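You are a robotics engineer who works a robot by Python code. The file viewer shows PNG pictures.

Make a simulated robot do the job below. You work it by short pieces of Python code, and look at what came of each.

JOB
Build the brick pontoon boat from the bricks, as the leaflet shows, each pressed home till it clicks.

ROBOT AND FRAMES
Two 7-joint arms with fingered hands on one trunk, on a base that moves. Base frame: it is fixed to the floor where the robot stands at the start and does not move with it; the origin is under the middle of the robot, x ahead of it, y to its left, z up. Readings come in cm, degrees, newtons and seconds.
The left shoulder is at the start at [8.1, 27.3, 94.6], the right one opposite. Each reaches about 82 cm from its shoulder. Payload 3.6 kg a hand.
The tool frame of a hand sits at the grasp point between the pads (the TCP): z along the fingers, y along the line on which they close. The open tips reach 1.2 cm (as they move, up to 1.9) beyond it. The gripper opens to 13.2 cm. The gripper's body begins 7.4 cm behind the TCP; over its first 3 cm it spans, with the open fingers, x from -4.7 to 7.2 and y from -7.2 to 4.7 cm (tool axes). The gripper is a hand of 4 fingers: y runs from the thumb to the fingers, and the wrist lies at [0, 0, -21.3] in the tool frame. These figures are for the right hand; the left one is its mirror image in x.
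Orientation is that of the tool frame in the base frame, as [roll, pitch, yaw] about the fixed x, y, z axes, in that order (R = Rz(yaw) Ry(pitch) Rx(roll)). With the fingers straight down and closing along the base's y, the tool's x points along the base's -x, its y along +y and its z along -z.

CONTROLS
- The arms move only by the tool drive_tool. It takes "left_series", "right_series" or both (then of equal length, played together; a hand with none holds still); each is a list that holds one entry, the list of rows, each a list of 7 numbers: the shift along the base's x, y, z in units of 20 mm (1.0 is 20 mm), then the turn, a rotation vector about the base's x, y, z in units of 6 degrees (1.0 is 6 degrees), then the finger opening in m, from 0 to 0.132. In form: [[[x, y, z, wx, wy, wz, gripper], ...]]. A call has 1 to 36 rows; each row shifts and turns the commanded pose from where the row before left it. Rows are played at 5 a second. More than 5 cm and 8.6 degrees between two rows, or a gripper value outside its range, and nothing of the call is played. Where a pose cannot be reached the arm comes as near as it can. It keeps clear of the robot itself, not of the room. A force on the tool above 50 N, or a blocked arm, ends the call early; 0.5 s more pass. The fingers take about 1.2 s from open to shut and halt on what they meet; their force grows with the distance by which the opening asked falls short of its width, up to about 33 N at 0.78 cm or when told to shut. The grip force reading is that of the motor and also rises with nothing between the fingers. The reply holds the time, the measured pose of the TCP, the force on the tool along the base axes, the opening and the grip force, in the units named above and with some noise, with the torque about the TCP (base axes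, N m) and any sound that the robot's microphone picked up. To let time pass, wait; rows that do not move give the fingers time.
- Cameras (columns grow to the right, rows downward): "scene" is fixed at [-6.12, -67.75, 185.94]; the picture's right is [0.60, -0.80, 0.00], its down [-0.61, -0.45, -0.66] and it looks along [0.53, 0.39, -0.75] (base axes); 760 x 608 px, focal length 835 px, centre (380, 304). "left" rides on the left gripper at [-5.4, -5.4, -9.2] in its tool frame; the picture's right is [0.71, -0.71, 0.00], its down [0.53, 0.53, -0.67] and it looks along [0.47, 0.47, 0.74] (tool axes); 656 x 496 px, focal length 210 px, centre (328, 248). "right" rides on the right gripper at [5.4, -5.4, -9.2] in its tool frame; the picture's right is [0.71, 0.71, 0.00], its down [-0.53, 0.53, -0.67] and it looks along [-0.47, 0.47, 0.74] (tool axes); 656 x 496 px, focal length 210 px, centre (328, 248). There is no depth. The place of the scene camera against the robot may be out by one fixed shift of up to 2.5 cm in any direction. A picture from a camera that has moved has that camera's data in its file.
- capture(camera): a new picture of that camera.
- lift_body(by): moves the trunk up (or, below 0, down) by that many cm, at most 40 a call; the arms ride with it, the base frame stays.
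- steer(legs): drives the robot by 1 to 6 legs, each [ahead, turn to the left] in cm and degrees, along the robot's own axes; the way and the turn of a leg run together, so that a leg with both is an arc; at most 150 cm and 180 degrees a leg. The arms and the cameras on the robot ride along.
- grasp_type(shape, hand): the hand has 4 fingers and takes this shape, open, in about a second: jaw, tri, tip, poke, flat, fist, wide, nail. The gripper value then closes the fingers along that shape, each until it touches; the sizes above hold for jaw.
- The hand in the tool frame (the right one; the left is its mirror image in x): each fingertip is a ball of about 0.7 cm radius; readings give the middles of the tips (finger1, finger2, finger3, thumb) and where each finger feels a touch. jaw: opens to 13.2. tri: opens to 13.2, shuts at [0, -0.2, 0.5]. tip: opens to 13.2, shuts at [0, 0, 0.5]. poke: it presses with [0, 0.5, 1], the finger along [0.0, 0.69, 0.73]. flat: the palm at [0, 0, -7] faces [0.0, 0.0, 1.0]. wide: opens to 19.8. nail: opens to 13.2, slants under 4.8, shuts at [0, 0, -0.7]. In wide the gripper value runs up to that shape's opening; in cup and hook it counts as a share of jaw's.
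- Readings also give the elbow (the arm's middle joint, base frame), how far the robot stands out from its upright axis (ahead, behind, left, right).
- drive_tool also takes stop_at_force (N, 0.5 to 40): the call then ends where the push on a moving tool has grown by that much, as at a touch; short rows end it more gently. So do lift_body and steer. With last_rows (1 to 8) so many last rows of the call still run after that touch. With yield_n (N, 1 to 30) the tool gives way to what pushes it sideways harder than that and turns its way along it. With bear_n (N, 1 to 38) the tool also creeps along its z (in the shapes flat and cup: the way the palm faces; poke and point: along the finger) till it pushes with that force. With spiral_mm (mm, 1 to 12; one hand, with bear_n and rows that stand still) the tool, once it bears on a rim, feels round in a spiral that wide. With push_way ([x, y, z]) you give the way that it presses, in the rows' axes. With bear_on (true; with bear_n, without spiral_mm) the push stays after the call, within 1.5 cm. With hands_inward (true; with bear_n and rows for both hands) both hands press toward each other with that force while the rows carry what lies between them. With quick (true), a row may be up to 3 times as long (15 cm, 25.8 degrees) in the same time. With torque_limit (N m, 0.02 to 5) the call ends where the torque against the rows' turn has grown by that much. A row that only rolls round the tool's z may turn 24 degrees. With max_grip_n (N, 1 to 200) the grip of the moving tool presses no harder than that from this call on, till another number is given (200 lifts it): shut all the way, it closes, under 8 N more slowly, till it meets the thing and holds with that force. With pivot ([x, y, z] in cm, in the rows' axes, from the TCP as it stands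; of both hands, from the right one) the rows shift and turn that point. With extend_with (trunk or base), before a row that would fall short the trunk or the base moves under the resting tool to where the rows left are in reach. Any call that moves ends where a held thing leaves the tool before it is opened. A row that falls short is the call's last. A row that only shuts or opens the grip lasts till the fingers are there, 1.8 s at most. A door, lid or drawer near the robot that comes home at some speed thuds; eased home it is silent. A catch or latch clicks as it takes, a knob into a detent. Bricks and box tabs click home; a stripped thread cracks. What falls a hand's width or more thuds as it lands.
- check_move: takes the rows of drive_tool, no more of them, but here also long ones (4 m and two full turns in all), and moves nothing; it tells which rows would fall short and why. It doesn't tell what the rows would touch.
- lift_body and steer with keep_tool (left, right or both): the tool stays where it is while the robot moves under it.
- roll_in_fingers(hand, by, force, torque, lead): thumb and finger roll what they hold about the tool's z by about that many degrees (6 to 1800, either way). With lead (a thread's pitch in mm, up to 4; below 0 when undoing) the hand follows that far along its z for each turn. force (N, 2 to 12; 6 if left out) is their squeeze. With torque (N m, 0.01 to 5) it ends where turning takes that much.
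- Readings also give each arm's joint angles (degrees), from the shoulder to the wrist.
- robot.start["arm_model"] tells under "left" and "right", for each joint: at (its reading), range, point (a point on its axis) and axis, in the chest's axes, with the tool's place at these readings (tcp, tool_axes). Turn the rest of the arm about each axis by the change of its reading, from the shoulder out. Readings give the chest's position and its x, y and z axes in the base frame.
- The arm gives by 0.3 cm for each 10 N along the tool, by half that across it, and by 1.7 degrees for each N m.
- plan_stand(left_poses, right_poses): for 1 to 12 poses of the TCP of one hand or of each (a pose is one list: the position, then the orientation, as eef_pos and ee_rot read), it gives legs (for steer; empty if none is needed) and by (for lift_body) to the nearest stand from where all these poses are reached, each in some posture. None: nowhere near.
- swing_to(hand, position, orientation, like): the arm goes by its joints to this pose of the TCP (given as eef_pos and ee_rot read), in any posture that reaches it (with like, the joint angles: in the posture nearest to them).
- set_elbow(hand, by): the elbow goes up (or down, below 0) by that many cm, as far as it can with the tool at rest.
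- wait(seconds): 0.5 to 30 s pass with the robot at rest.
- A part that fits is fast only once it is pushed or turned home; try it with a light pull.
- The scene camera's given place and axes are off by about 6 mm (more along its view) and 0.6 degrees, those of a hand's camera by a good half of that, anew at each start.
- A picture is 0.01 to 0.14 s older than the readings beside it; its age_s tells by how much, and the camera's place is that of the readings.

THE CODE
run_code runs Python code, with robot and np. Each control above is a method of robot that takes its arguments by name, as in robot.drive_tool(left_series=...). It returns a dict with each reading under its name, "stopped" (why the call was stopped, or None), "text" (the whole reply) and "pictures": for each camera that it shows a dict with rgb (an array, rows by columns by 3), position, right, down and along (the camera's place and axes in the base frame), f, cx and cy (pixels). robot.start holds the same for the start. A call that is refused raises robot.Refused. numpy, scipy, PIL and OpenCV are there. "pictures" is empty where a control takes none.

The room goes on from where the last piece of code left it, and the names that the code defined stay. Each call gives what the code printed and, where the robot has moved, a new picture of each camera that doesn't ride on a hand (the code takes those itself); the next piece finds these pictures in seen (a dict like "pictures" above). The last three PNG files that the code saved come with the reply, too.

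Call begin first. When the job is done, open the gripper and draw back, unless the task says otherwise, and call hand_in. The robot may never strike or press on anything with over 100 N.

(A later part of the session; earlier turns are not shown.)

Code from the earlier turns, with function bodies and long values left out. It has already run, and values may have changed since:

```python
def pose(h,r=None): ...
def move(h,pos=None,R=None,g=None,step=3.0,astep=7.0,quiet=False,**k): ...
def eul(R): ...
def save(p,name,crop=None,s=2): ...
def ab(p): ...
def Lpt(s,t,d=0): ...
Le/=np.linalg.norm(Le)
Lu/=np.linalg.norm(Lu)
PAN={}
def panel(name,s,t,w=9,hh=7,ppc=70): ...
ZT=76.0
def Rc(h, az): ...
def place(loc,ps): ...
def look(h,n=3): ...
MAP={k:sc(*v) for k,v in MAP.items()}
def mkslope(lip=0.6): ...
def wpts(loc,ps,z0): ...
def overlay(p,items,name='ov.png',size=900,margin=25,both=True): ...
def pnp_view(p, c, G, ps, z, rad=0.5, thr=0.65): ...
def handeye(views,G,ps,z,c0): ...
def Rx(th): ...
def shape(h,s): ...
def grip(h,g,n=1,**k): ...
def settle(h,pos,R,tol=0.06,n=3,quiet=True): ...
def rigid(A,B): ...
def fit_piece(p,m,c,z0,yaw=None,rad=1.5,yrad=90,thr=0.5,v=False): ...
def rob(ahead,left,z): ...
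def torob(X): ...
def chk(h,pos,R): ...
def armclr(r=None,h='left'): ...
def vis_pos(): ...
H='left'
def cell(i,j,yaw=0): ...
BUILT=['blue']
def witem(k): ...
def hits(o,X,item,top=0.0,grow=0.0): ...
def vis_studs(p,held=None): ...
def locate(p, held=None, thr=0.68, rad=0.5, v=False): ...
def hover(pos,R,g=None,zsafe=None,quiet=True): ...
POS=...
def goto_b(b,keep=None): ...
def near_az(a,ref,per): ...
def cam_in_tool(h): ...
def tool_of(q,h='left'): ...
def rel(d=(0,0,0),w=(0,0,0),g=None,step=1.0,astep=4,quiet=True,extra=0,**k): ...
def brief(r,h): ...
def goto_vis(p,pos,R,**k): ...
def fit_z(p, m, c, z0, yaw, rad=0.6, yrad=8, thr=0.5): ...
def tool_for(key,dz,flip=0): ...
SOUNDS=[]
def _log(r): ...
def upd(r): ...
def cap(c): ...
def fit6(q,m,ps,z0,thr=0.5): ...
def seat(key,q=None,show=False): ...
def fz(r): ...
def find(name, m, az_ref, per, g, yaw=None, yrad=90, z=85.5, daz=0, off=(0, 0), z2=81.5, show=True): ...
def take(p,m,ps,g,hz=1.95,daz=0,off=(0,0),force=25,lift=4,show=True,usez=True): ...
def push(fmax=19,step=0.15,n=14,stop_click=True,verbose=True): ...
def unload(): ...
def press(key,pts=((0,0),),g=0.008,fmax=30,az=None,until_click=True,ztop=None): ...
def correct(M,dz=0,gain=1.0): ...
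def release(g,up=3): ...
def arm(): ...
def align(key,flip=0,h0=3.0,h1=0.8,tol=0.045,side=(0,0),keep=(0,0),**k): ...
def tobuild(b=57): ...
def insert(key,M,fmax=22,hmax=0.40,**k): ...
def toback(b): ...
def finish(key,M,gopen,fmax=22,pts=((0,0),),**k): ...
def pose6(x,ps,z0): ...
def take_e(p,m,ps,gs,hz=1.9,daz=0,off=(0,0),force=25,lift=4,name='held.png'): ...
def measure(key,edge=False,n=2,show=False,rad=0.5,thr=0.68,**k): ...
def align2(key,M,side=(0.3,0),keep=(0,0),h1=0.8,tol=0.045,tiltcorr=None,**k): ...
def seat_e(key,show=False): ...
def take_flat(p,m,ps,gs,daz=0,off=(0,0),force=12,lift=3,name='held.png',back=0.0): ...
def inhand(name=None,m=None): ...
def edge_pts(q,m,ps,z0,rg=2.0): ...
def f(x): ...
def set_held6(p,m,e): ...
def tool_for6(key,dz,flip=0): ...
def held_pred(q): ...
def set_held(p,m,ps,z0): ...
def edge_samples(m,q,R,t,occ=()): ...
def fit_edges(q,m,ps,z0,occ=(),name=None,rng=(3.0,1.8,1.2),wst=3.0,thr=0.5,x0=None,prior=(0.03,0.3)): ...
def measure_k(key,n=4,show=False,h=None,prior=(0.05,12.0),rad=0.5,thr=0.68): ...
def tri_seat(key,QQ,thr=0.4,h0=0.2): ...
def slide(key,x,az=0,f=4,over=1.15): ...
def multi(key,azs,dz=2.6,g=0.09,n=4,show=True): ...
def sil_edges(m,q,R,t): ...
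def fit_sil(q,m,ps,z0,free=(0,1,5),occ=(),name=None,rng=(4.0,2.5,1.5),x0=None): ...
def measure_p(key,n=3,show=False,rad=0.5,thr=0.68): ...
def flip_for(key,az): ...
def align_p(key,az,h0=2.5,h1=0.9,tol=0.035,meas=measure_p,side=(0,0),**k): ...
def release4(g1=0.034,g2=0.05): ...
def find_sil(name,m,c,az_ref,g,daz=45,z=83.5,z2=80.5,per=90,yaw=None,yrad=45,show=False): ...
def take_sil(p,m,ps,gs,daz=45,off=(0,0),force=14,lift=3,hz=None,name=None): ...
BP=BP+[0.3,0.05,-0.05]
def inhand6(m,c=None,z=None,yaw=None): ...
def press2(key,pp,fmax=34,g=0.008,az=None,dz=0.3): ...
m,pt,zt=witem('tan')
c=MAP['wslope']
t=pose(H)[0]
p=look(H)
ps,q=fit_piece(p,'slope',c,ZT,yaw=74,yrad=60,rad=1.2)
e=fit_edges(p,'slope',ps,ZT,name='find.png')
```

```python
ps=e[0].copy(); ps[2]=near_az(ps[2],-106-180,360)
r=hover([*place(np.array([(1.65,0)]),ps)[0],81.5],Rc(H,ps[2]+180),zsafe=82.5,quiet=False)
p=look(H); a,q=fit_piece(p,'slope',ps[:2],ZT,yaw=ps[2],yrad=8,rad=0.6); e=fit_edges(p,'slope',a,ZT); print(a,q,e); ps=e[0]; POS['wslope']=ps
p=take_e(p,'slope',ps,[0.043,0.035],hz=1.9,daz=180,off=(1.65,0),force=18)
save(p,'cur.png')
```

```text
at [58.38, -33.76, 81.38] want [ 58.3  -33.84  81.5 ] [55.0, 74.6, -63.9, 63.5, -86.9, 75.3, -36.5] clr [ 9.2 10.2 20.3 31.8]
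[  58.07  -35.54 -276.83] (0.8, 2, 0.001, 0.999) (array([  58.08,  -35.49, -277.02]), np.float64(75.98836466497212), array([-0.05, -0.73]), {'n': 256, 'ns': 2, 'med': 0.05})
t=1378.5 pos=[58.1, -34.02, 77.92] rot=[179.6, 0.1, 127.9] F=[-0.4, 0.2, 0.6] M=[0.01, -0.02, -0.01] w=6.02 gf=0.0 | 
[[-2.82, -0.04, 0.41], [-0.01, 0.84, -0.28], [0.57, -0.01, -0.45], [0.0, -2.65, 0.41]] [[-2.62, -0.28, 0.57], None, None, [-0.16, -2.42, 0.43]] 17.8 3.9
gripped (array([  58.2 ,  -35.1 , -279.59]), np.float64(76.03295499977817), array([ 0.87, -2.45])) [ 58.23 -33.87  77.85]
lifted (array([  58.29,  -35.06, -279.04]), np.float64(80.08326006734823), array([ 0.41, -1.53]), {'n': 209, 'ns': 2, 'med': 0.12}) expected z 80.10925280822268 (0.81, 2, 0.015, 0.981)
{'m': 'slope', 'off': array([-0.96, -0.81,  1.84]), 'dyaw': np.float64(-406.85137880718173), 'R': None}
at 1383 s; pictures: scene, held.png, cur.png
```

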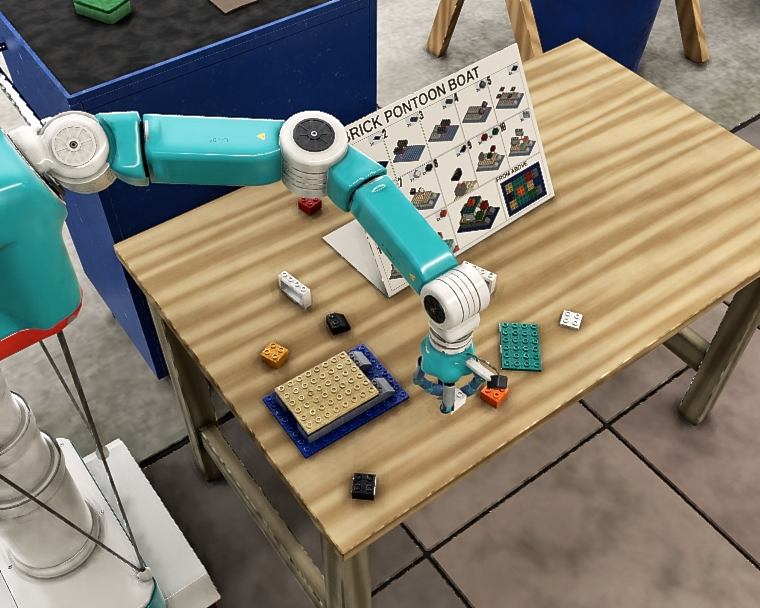

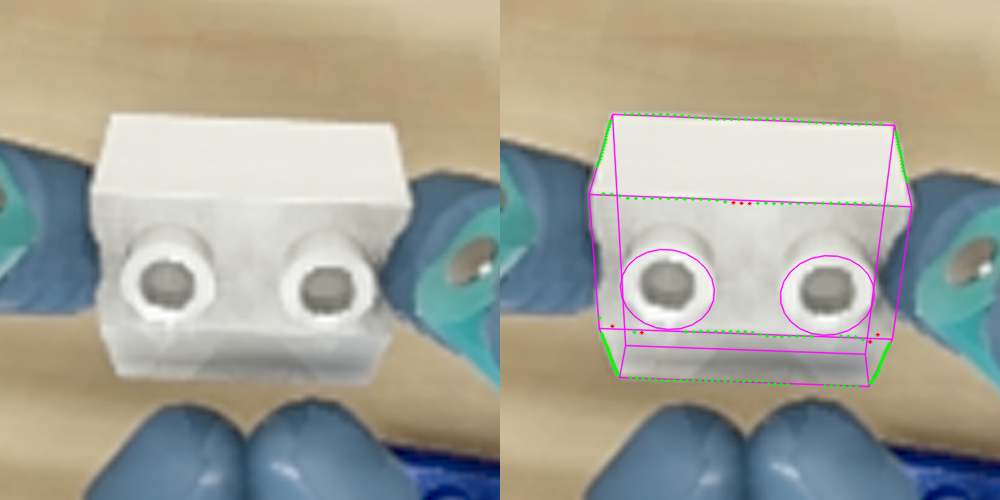

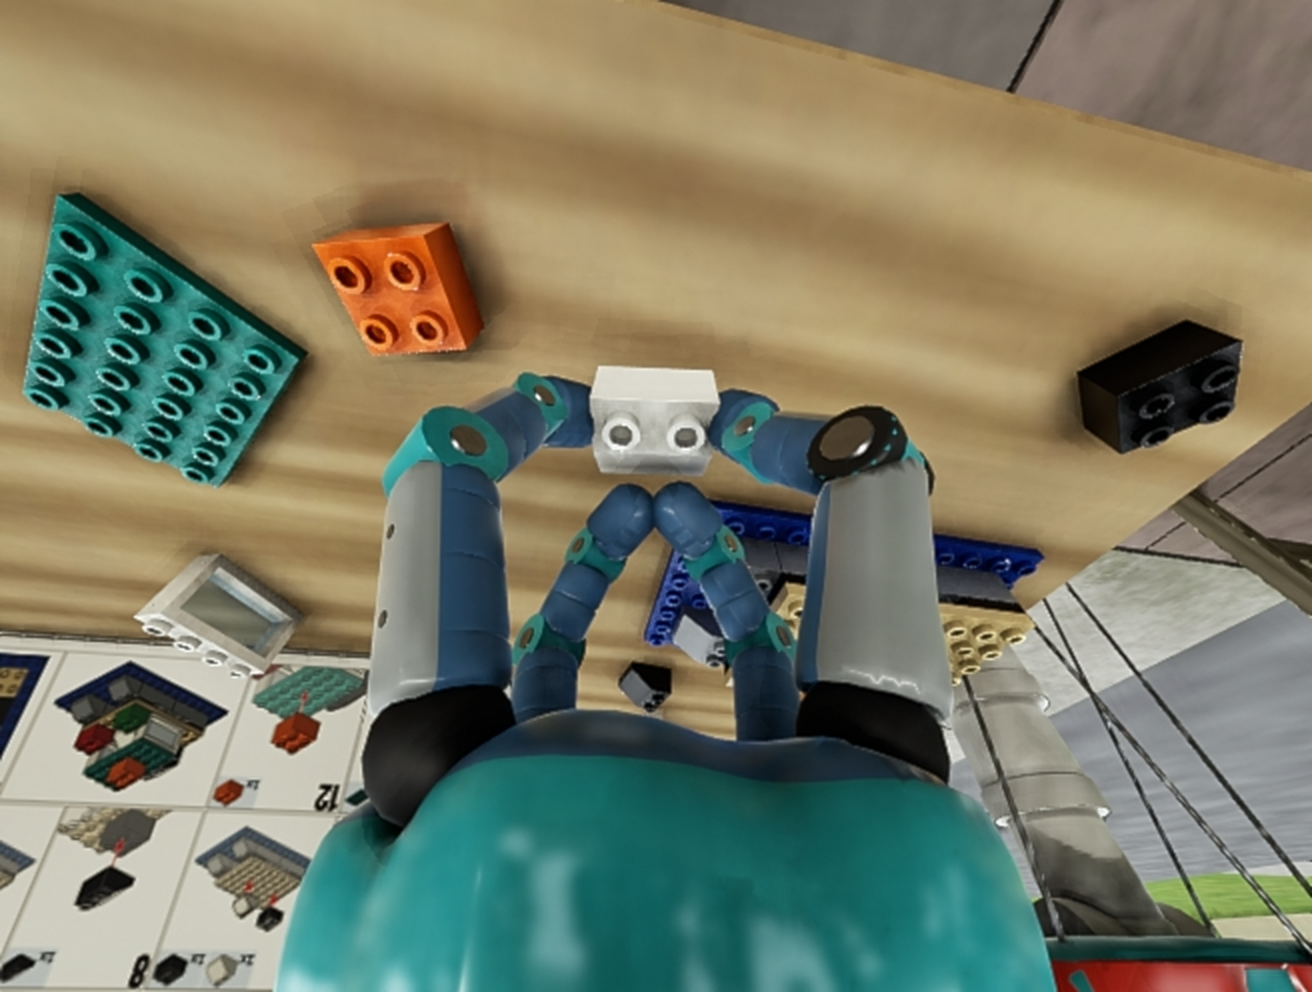

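```python
import os,glob
print(os.getcwd()); print([(f,os.path.getsize(f)) for f in sorted(glob.glob('*.png'),key=os.path.getmtime)])
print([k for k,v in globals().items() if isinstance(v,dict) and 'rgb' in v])
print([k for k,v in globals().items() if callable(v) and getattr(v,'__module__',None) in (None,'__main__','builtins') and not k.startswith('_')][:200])
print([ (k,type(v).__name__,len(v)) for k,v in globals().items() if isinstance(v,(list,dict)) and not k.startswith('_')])
```

```text
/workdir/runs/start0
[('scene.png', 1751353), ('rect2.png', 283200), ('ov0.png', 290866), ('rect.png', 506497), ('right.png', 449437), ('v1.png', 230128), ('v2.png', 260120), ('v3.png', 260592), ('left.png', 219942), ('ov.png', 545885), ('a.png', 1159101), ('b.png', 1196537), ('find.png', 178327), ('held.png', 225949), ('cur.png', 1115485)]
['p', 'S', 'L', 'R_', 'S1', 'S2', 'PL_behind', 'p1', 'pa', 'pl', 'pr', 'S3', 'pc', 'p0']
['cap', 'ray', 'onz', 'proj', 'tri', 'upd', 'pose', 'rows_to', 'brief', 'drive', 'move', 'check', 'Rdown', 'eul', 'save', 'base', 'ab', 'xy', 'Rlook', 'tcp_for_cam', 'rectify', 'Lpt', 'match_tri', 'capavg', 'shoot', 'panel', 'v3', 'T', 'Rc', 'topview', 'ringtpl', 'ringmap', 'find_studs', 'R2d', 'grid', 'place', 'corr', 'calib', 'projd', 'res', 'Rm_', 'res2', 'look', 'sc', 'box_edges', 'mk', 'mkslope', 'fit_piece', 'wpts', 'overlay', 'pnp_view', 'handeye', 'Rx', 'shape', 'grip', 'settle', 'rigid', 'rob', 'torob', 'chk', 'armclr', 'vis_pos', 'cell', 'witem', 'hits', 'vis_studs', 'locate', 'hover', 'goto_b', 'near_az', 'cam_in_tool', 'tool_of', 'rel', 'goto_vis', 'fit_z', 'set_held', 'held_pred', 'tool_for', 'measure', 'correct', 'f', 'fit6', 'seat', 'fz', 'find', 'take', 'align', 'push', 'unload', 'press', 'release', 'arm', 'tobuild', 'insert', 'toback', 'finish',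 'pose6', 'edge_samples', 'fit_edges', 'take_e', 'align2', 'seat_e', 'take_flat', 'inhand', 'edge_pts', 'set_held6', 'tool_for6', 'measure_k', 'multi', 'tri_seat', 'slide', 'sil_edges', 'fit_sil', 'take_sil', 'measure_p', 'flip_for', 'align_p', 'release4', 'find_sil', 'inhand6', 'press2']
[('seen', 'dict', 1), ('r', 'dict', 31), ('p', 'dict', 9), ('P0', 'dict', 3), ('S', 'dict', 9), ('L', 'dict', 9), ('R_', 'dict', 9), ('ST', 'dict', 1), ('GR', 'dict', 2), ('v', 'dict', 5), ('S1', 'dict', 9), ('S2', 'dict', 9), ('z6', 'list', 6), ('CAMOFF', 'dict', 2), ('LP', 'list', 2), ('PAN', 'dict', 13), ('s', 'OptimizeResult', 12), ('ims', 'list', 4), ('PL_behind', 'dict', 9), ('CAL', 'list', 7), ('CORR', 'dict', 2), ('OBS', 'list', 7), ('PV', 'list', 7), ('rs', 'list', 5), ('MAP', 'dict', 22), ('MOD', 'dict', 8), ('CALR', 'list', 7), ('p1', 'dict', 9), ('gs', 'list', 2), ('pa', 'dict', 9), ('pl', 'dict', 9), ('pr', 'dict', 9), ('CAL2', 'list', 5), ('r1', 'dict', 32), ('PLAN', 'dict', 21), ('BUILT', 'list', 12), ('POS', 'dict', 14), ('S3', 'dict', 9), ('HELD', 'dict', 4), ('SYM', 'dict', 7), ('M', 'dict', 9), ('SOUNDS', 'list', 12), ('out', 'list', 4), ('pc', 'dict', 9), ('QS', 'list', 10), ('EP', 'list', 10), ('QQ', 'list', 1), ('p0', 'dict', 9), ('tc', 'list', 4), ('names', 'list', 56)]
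at 1383 s; pictures: none, as the robot has not moved
```

```python
from PIL import Image
def pan_c(name,w=9,hh=8,ppc=62):
    P=PAN[name]; n=np.cross(Le,Lu); o=Lpt(0,0); d=np.array(P['along']); lam=(o-P['position'])@n/(d@n); X=P['position']+lam*d
    s_,t_=(X-o)@Le,(X-o)@Lu; im=panel(name,s_,t_,w,hh,ppc)
    return np.array(im)
A=[pan_c(k) for k in [7,8,9,10,'11','12']]
Image.fromarray(np.vstack([np.hstack(A[:3]),np.hstack(A[3:])])).save('a.png')
B=[pan_c(k,11,9,70) for k in ['fin','top']]
Image.fromarray(np.hstack(B)).save('b.png')
```

```text
at 1383 s; pictures: a.png, b.png
```

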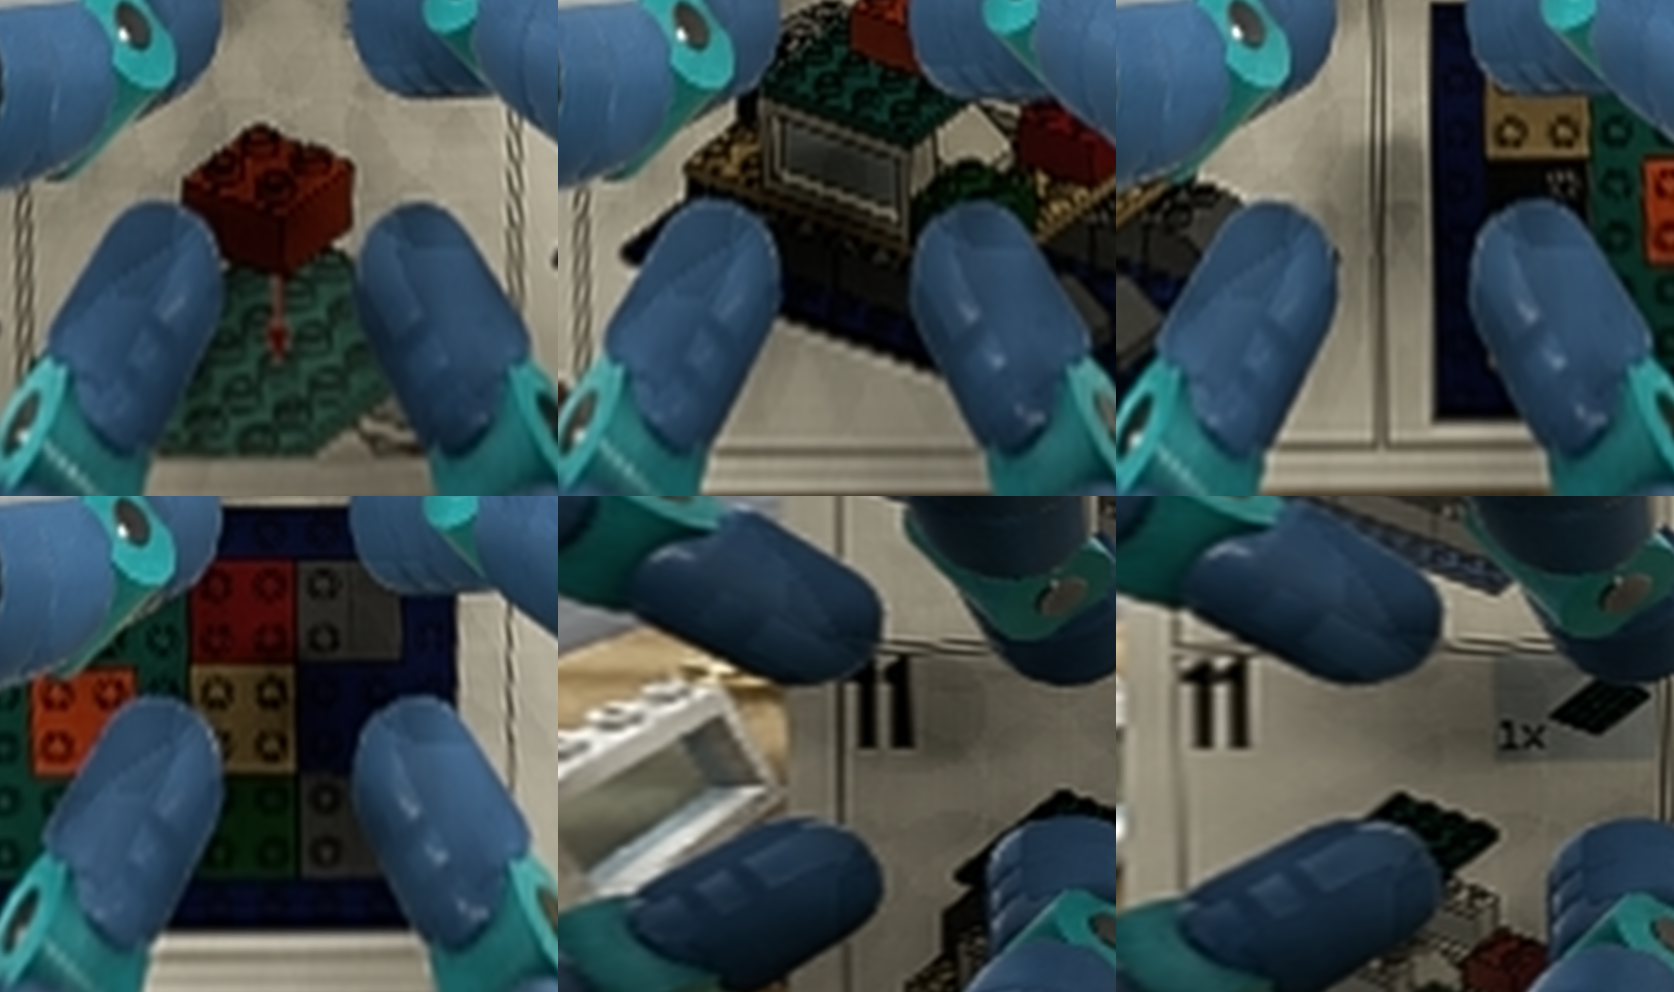

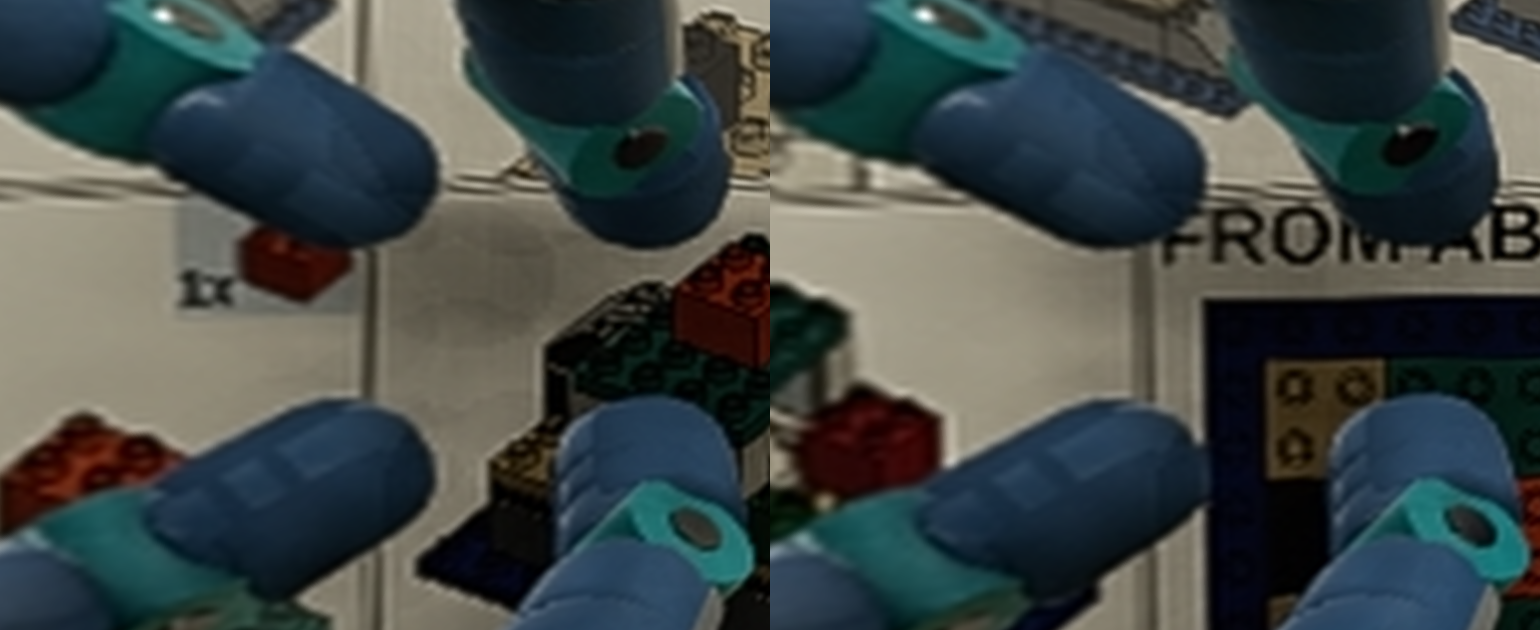

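```python
def pan_c(name,w=9,hh=8,ppc=62):
    P=PAN[name]; o=Lpt(0,0); X=P['position']
    s_,t_=(X-o)@Le,(X-o)@Lu; im=panel(name,s_,t_,w,hh,ppc)
    return np.array(im)
A=[pan_c(k) for k in [7,8,9,10,'11','12']]
Image.fromarray(np.vstack([np.hstack(A[:3]),np.hstack(A[3:])])).save('a.png')
B=[pan_c(k,11,9,70) for k in ['fin','top']]
Image.fromarray(np.hstack(B)).save('b.png')
```

```text
at 1383 s; pictures: a.png, b.png
```

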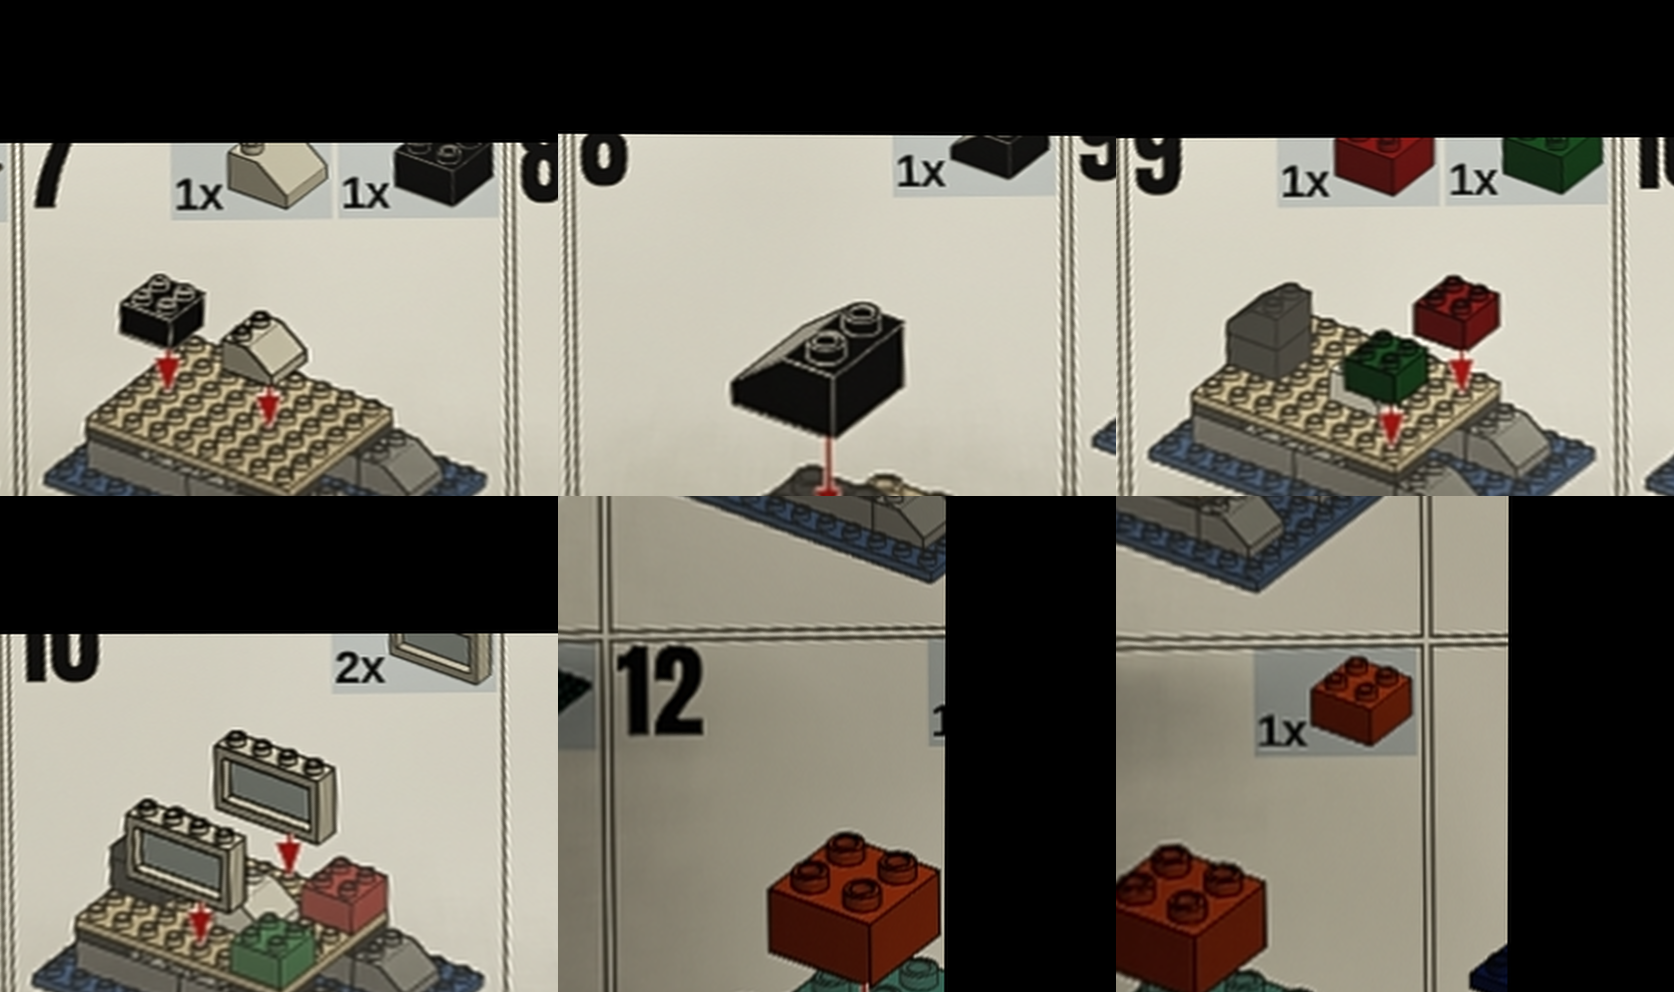

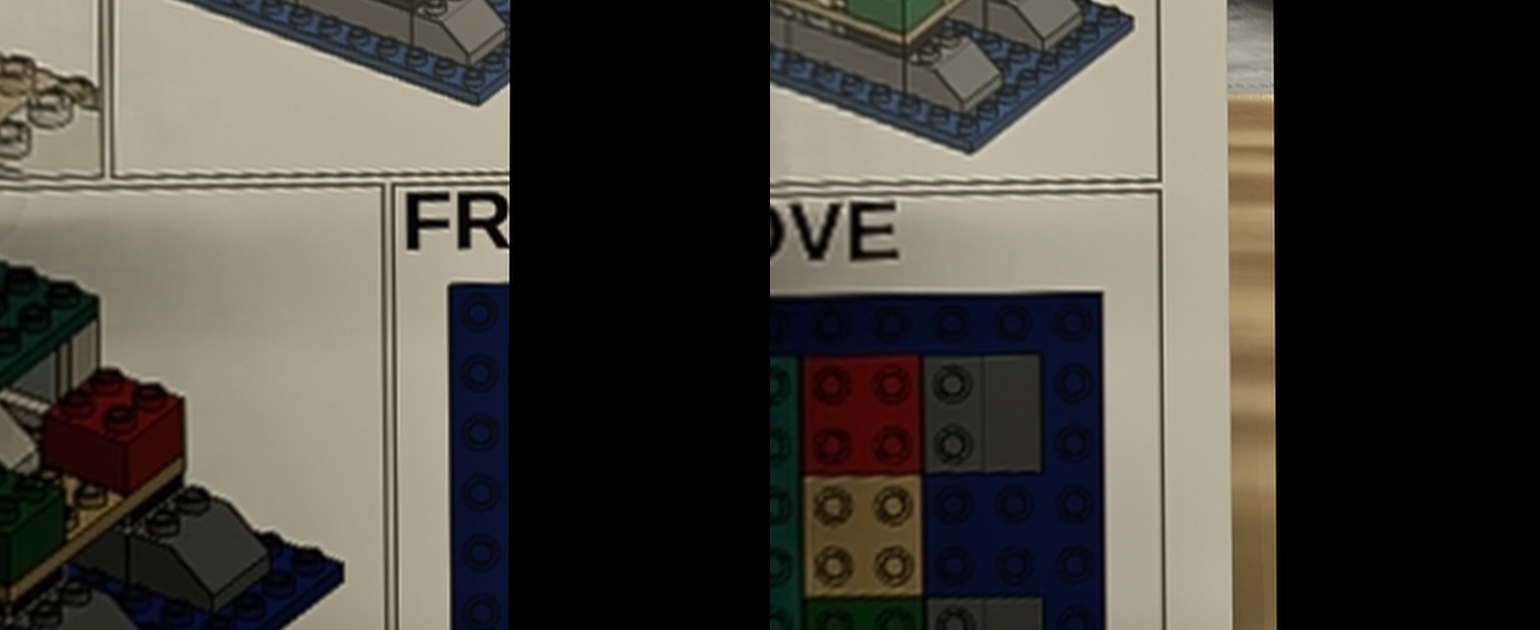

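```python
ZSAFE=87
tp,Rt=tool_for('ws',3.0,0); print(tp,eul(Rt)[2]+135)
r=hover(tp,Rt,quiet=False); arm()
M=measure('ws',edge=True,show=True)
assert np.linalg.norm(M['e'])<0.55 and abs(M['ey'])<5
M=align2('ws',M,side=(0,0),edge=True,n=3)
M=measure('ws',edge=True,show=True,n=3)
```

```text
[ 51.56 -19.46  84.68] 163.87771842431547
at [51.48, -19.49, 84.86] want [ 51.56 -19.46  84.68] [45.9, 94.2, -60.4, 111.8, -89.4, 70.3, -105.2] clr [ 7.8  8.8 18.2 29. ]
tcp [15.25 20.3 ] 84.86 elbow [25.86 44.83] 116.34 [45.9, 94.2, -60.4, 111.8, -89.4, 70.3, -105.2] clr [ 7.8  8.8 18.2 29. ]
ws: err x -0.086 y 0.078 yaw 0.04 tilt [ 1.01 -1.19] above 3.09 | pred [-0.07  0.07] h 3.17 | studs [-0.22  0.02] (0.8, 2, 0.013, 0.983) | n 195 med 0.17 loc (32, 32, 0.08) shift [-0.03 -0.   -0.03]
t=1390.8 pos=[51.65, -19.61, 82.45] rot=[-179.8, 1.0, 28.7] F=[0.2, -0.2, -0.3] M=[-0.04, 0.01, 0.0] w=3.82 gf=13.2 | 
ws: err x -0.013 y -0.014 yaw 0.51 tilt [-0.49 -0.34] above 0.89 | pred [ 0.02 -0.04] h 0.88 | studs [-0.06 -0.01] (0.82, 2, 0.012, 0.985) | n 198 med 0.14 loc (28, 28, 0.11) shift [ 0.01  0.07 -0.2 ]
ws: err x -0.012 y -0.014 yaw 0.50 tilt [-0.49 -0.36] above 0.89 | pred [ 0.02 -0.04] h 0.88 | studs [-0.06 -0.01] (0.82, 2, 0.012, 0.985) | n 198 med 0.14 loc (28, 28, 0.11) shift [ 0.01  0.07 -0.2 ]
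at 1391 s; pictures: scene, ov.png
```

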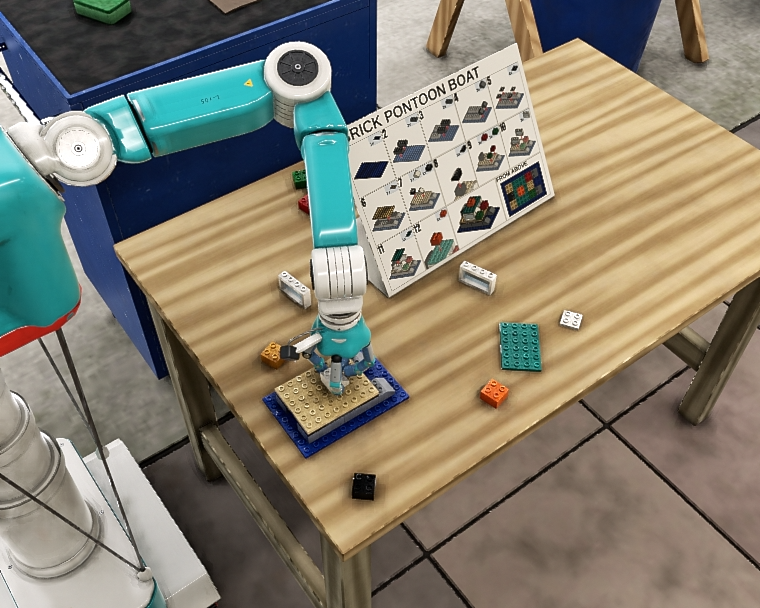

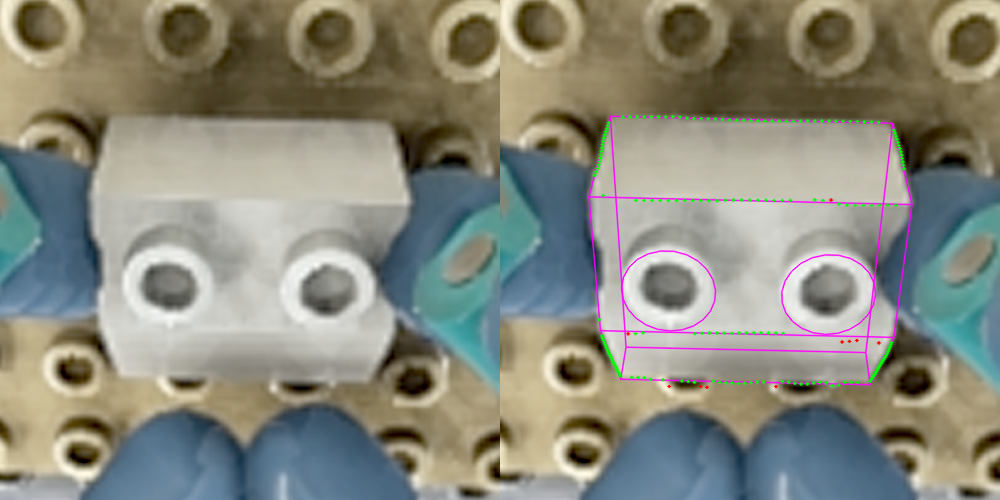

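```python
r=rel([0,0,-1],step=0.06,stop_at_force=2.5,quiet=False); M=measure('ws',edge=True,n=3)
if M['h']<0.40 and np.linalg.norm(M['e'])<0.12:
    r,c,d=push(15); M=measure('ws',edge=True,n=3,show=True); print(c)
else:
    M=measure('ws',edge=True,n=3,show=True)
```

```text
t=1394.5 pos=[51.51, -19.6, 81.94] rot=[-179.8, 1.1, 28.8] F=[-1.3, 0.1, 1.8] M=[0.04, 0.03, 0.0] w=3.78 gf=13.0 | stopped in row 13 (left hand): the force on the tool changed by as much as was asked; 
ws: err x 0.007 y 0.013 yaw -0.14 tilt [-0.28 -0.94] above 0.35 | pred [ 0.04 -0.01] h 0.33 | studs [-0.05  0.03] (0.81, 2, 0.013, 0.984) | n 168 med 0.12 loc (28, 29, 0.13) shift [-0.   -0.15 -0.  ]
push [(3.9, 81.91), (5.8, 81.83), (7.2, 81.84), (8.6, 81.73), (10.5, 81.63), (11.5, 81.58), (13.7, 81.59), (16.2, 81.38)] [0.59, 1.95, 16.17] [0.07, 0.31, -0.1]
ws: err x 0.020 y 0.016 yaw 0.22 tilt [ 0.26 -4.12] above 0.12 | pred [-0.07 -0.04] h -0.14 | studs [-0.03 -0.01] (0.8, 2, 0.016, 1.02) | n 154 med 0.17 loc (28, 29, 0.11) shift [-0.02 -0.06  0.01]
False
at 1403 s; pictures: scene, ov.png
```

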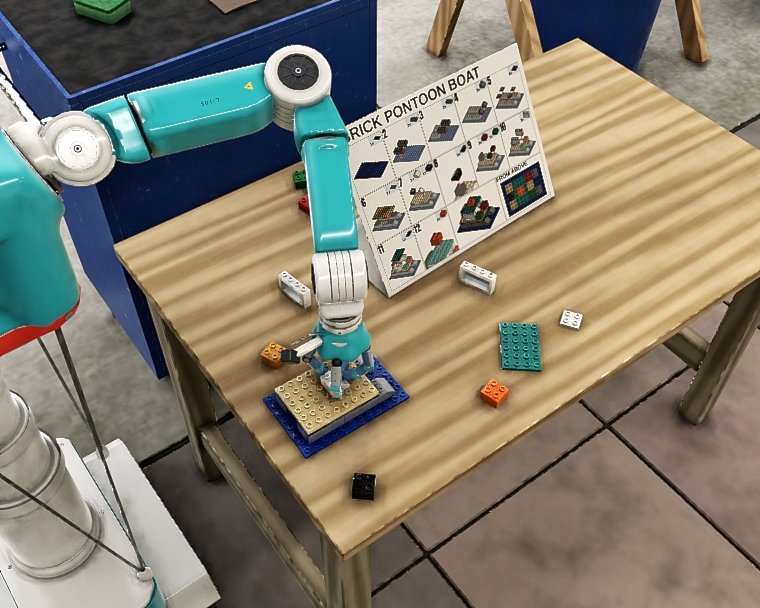

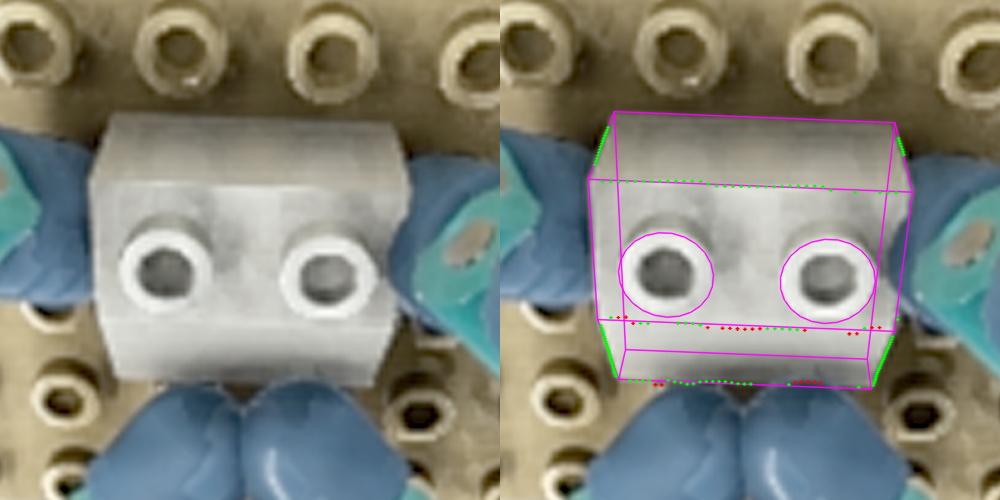

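```python
release(0.055); seat_e('ws')
c=press('ws',pts=((0.1,0),),fmax=28); print(c)
grip(H,0.06,quiet=True); upd(robot.wait(seconds=0.5)); seat_e('ws',show=True)
```

```text
seat ws: d [0.03 0.01] dz 0.11 tilt [ 0.08 -4.18] yaw -0.08 n 222 med 0.15 | studs at z0 [-0.13 -0.  ] (0.81, 2, 0.003, 0.996) loc (35, 35, 0.1) shift [0.15 0.06 0.29]
t=1415.3 pos=[50.6, -19.23, 83.48] rot=[-179.6, 1.6, 29.0] F=[0.6, 0.7, 2.2] M=[0.04, 0.02, 0.01] w=0.8 gf=0.1 | stopped in row 7 (left hand): the force on the tool changed by as much as was asked; 
   SOUND: heard: click
push [(3.2, 83.44), (5.8, 83.58), (9.9, 83.57), (13.1, 83.6), (15.4, 83.57), (16.3, 83.37)] [1.56, 2.04, 16.32] [0.09, 0.09, -0.05]
True
seat ws: d [-0.    0.01] dz 0.05 tilt [ 0.25 -0.51] yaw 0.07 n 215 med 0.13 | studs at z0 [-0.01 -0.01] (0.79, 2, 0.001, 0.999) loc (40, 40, 0.08) shift [0.13 0.11 0.27]
at 1423 s; pictures: scene, ov.png
```

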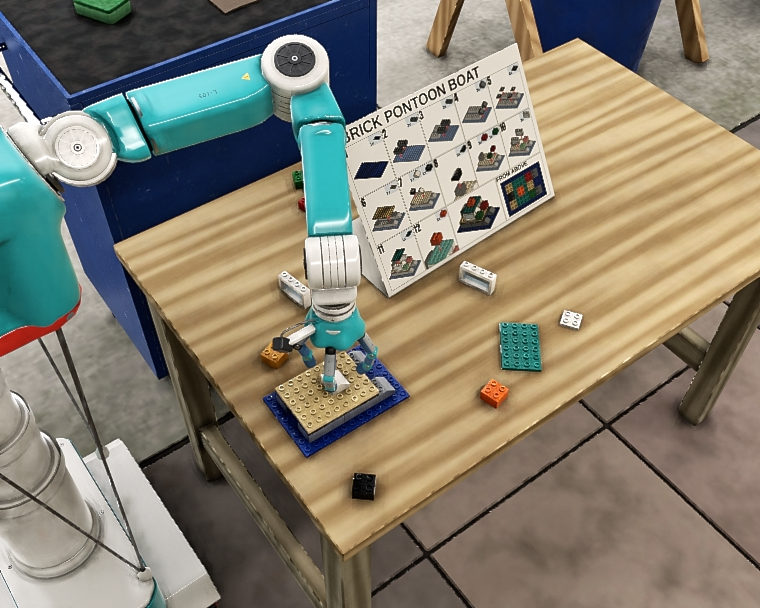

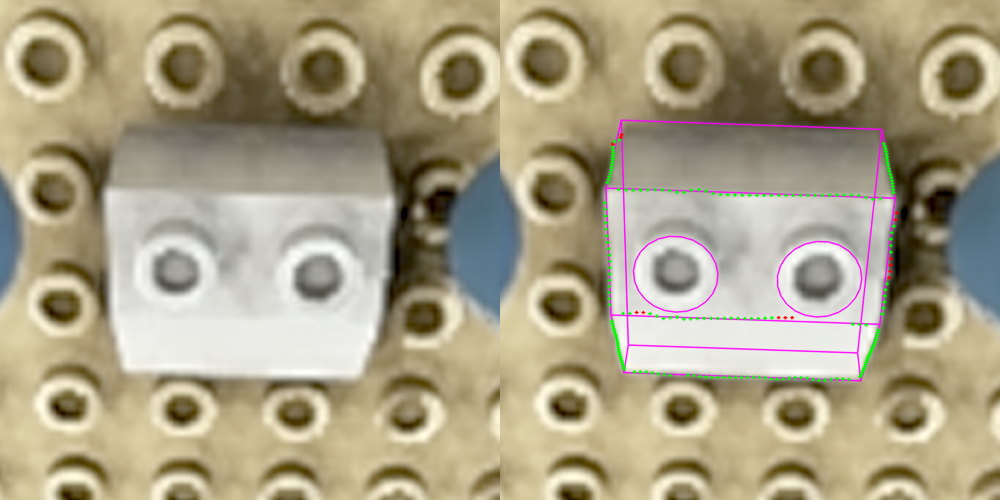

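```python
BUILT.append('ws')
rel([0,0,2.5]); 
p,ps=find_sil('black','b22',MAP['black'],-120,0.048,daz=45,z=86,z2=82,show=True); arm()
p=take_sil(p,'b22',ps,[0.032,0.025],hz=2.05,force=16,name='held.png')
```

```text
at [40.16, -32.46, 85.93] want [ 40.27 -32.42  86.  ] [62.2, 64.1, -59.2, 80.5, -95.9, 86.0, -31.1] clr [15.4 16.4 33.6 45. ]
black [ 40.53 -32.23  31.23] (0.63, 3, 0.016, 1.006) (array([ 40.54, -32.24,  31.65]), np.float64(76.05), array([0., 0.]), {'n': 180, 'med': 0.2})
at [40.55, -32.1, 82.02] want [ 40.54 -32.24  82.  ] [58.7, 62.3, -60.1, 79.2, -98.5, 82.3, -14.4] clr [14.6 15.6 32.3 42. ]
black (array([  40.45,  -32.09, -148.9 ]), np.float64(76.05), array([0., 0.]), {'n': 146, 'med': 0.19})
tcp [8.44 5.07] 82.02 elbow [18.72 31.51] 107.84 [58.7, 62.3, -60.1, 79.2, -98.5, 82.3, -14.4] clr [14.6 15.6 32.3 42. ]
down (array([  40.48,  -32.1 , -148.8 ]), np.float64(76.05), array([0., 0.]), {'n': 157, 'med': 0.1}) [ 40.53 -32.14  78.11] 0.33
[[-1.91, 0.05, 0.35], [-0.01, 1.96, 0.33], [1.98, -0.04, 0.47], [0.04, -2.04, 0.39]] [[-1.59, 0.04, 0.43], [0.02, 1.39, 0.31], [1.55, -0.03, 0.41], [0.0, -1.71, 0.39]] 15.8 3.35 -0.39
gripped (array([  40.53,  -32.  , -148.64]), np.float64(76.05), array([0., 0.]), {'n': 49, 'med': 0.12}) off [0.13 0.07 2.07]
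[[-1.53, 0.02, 0.48], [-0.03, 1.49, 0.27], [1.59, 0.02, 0.36], [0.01, -1.73, 0.44]] 15.8 3.35
lifted (array([  40.47,  -32.07, -148.91]), np.float64(78.99515246777128), array([-0.37,  0.45]), {'n': 50, 'med': 0.03}) off [0.13 0.07 2.05]
lifted (array([  40.46,  -32.08, -148.9 ]), np.float64(78.99322450152575), array([0., 0.]), {'n': 50, 'med': 0.04}) off [0.12 0.07 2.05]
at 1437 s; pictures: scene, find.png, held.png
```

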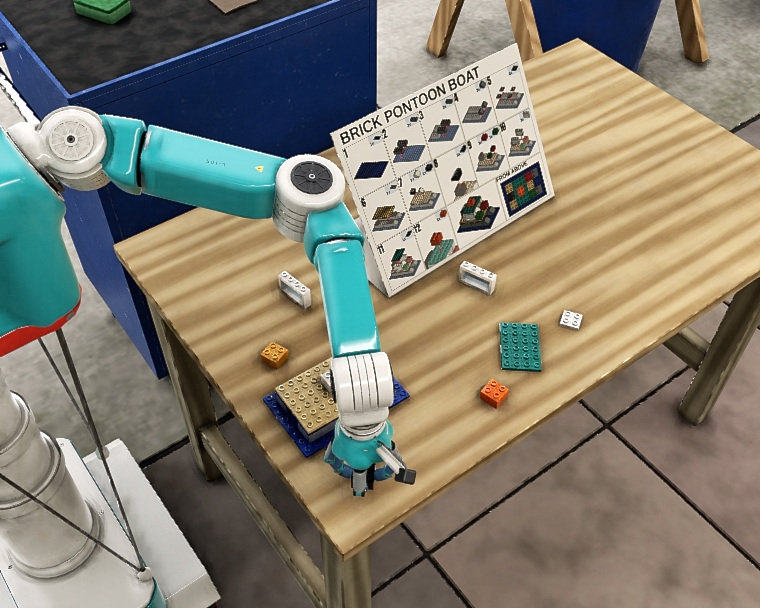

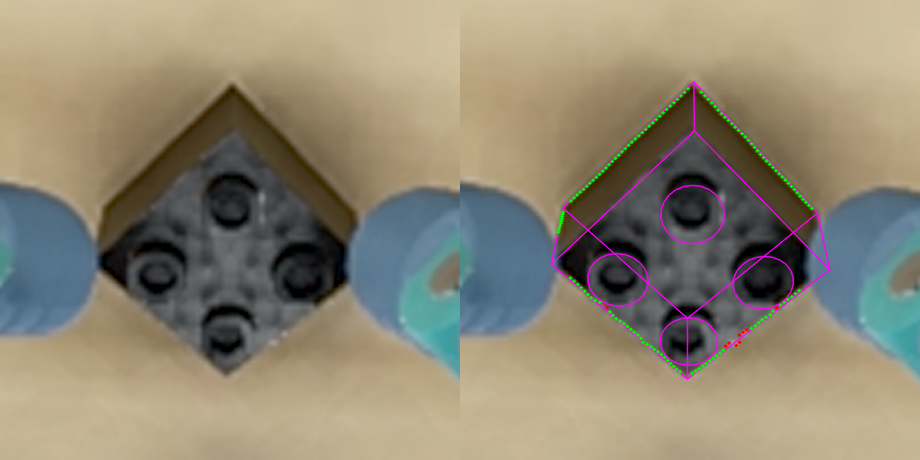

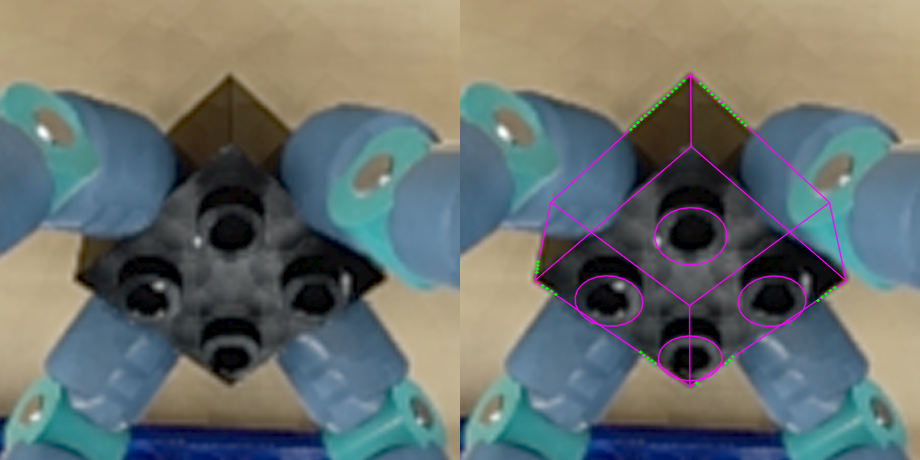

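```python
M=align_p('bk',-45,h0=3.2); arm()
r=rel([0,0,-1],step=0.06,stop_at_force=2.5,quiet=False); M=measure_p('bk',show=True); print(r.get('left_touch'))
```

```text
at [44.33, -17.36, 85.09] want [ 44.33 -17.34  85.09] [46.7, 86.7, -56.4, 119.9, -95.2, 76.3, 43.1] clr [ 6.5  7.5 24.4 28.4]
bk: pred err [-0.114, -0.015] yaw -0.25 above 3.16 hand tilt [-0.17  0.29] | studs [-0.11 -0.06] 0.7 (0.46, 4, 0.074, 1.033) loc (42, 43, 0.13) shift [0.19 0.14 0.27]
bk: pred err [-0.085, 0.022] yaw 0.18 above 0.88 hand tilt [-0.17  0.29] | studs [-0.09 -0.02] 0.6 (0.44, 3, 0.051, 1.027) loc (36, 37, 0.14) shift [0.17 0.11 0.35]
bk: pred err [-0.021, 0.04] yaw -0.33 above 0.90 hand tilt [-0.16  0.32] | studs [-0.02 -0.01] 1.2 (0.43, 1, None, None) loc (34, 35, 0.15) shift [0.13 0.18 0.28]
bk: pred err [0.034, -0.008] yaw 0.17 above 0.84 hand tilt [-0.12  0.36] | studs [ 0.06 -0.08] 0.5 (0.44, 3, 0.036, 1.022) loc (33, 36, 0.15) shift [0.1  0.02 0.34]
tcp [ 7.93 20.23] 82.79 elbow [25.22 42.35] 112.54 [44.6, 84.9, -57.6, 118.4, -98.0, 74.4, 43.4] clr [ 5.9  6.9 23.8 27.4]
t=1448.4 pos=[44.5, -17.33, 82.13] rot=[179.9, -0.3, 162.4] F=[-1.5, -1.1, 1.8] M=[0.01, -0.02, -0.01] w=3.19 gf=15.7 | stopped in row 13 (left hand): the force on the tool changed by as much as was asked; 
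bk: pred err [0.062, -0.034] yaw 0.14 above 0.27 hand tilt [-0.16  0.3 ] | studs [ 0.09 -0.11] 0.4 (0.43, 2, 0.011, 1.013) loc (35, 35, 0.14) shift [0.16 0.08 0.33]
[[-1.65, 0.0, 0.39], [-0.01, 1.49, 0.32], [1.58, 0.0, 0.41], [0.05, -1.68, 0.42]]
at 1448 s; pictures: scene, ov.png
```

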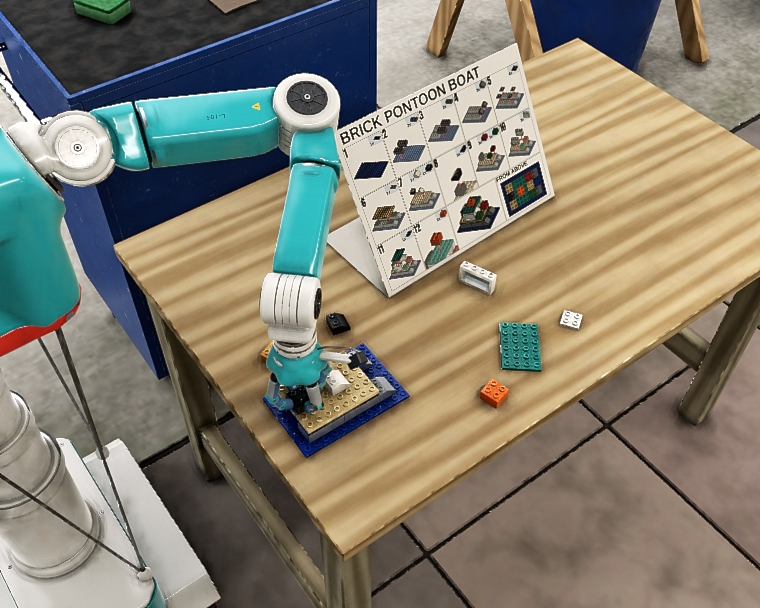

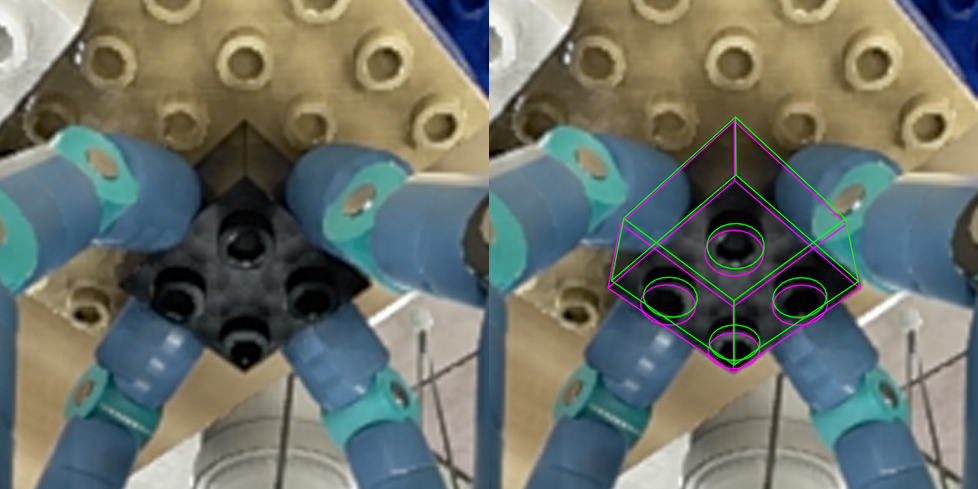

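```python
r,c,d=push(20); M=measure_p('bk'); print(c)
release4(0.04,0.046)
if not c: c=press2('bk',(0,0),fmax=26,dz=0.1); print(c); grip(H,0.06,quiet=True)
upd(robot.wait(seconds=0.5)); p=look(H,4); q=locate(p,witem('bk')); m,pt,zt=witem('bk')
e=fit_sil(q,m,pt,zt,free=(0,1,2,5)); print(e,e[0]-pt,e[1]-zt); overlay(q,[(m,pt,zt,(0,255,0))],margin=35,size=700)
if c: BUILT.append('bk')
print(BUILT,q['bp']-BP)
```

```text
push [(3.6, 82.11), (6.2, 82.1), (8.5, 82.08), (12.4, 82.09), (14.2, 82.07), (16.4, 82.06), (20.6, 81.94)] [2.34, 1.28, 20.55] [-0.01, 0.0, 0.02]
bk: pred err [0.058, -0.053] yaw 0.19 above 0.14 hand tilt [-0.15 -0.09] | studs [0.   0.03] -0.4 (0.47, 3, 0.023, 1.014) loc (34, 35, 0.18) shift [0.19 0.04 0.37]
False
(42, 42, 0.17) [0.19 0.11 0.29] [-0.18 -0.03]
t=1466.1 pos=[44.39, -17.33, 83.76] rot=[180.0, -0.1, 162.4] F=[0.7, -1.2, 2.7] M=[0.01, -0.02, 0.02] w=0.84 gf=0.1 | stopped in row 4 (left hand): the force on the tool changed by as much as was asked; 
push [(4.5, 83.79), (7.8, 83.8), (10.6, 83.79), (13.2, 83.81), (16.6, 83.81), (21.4, 83.81), (23.2, 83.81), (27.2, 83.8)] [3.39, 1.27, 27.22] [0.07, -0.1, 0.02]
False
(array([ 44.36, -17.05, -27.05]), np.float64(80.1244952979807), array([0., 0.]), {'n': 173, 'med': 0.07}) [ 0.12  0.19 -9.08] 0.2844952979806976
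['blue', 'g1', 'g2', 'g3', 'g4', 's1', 's2', 'p1', 'p3', 'p4', 'p2', 'tan', 'ws'] [0.18 0.19 0.29]
at 1476 s; pictures: scene, ov.png
```

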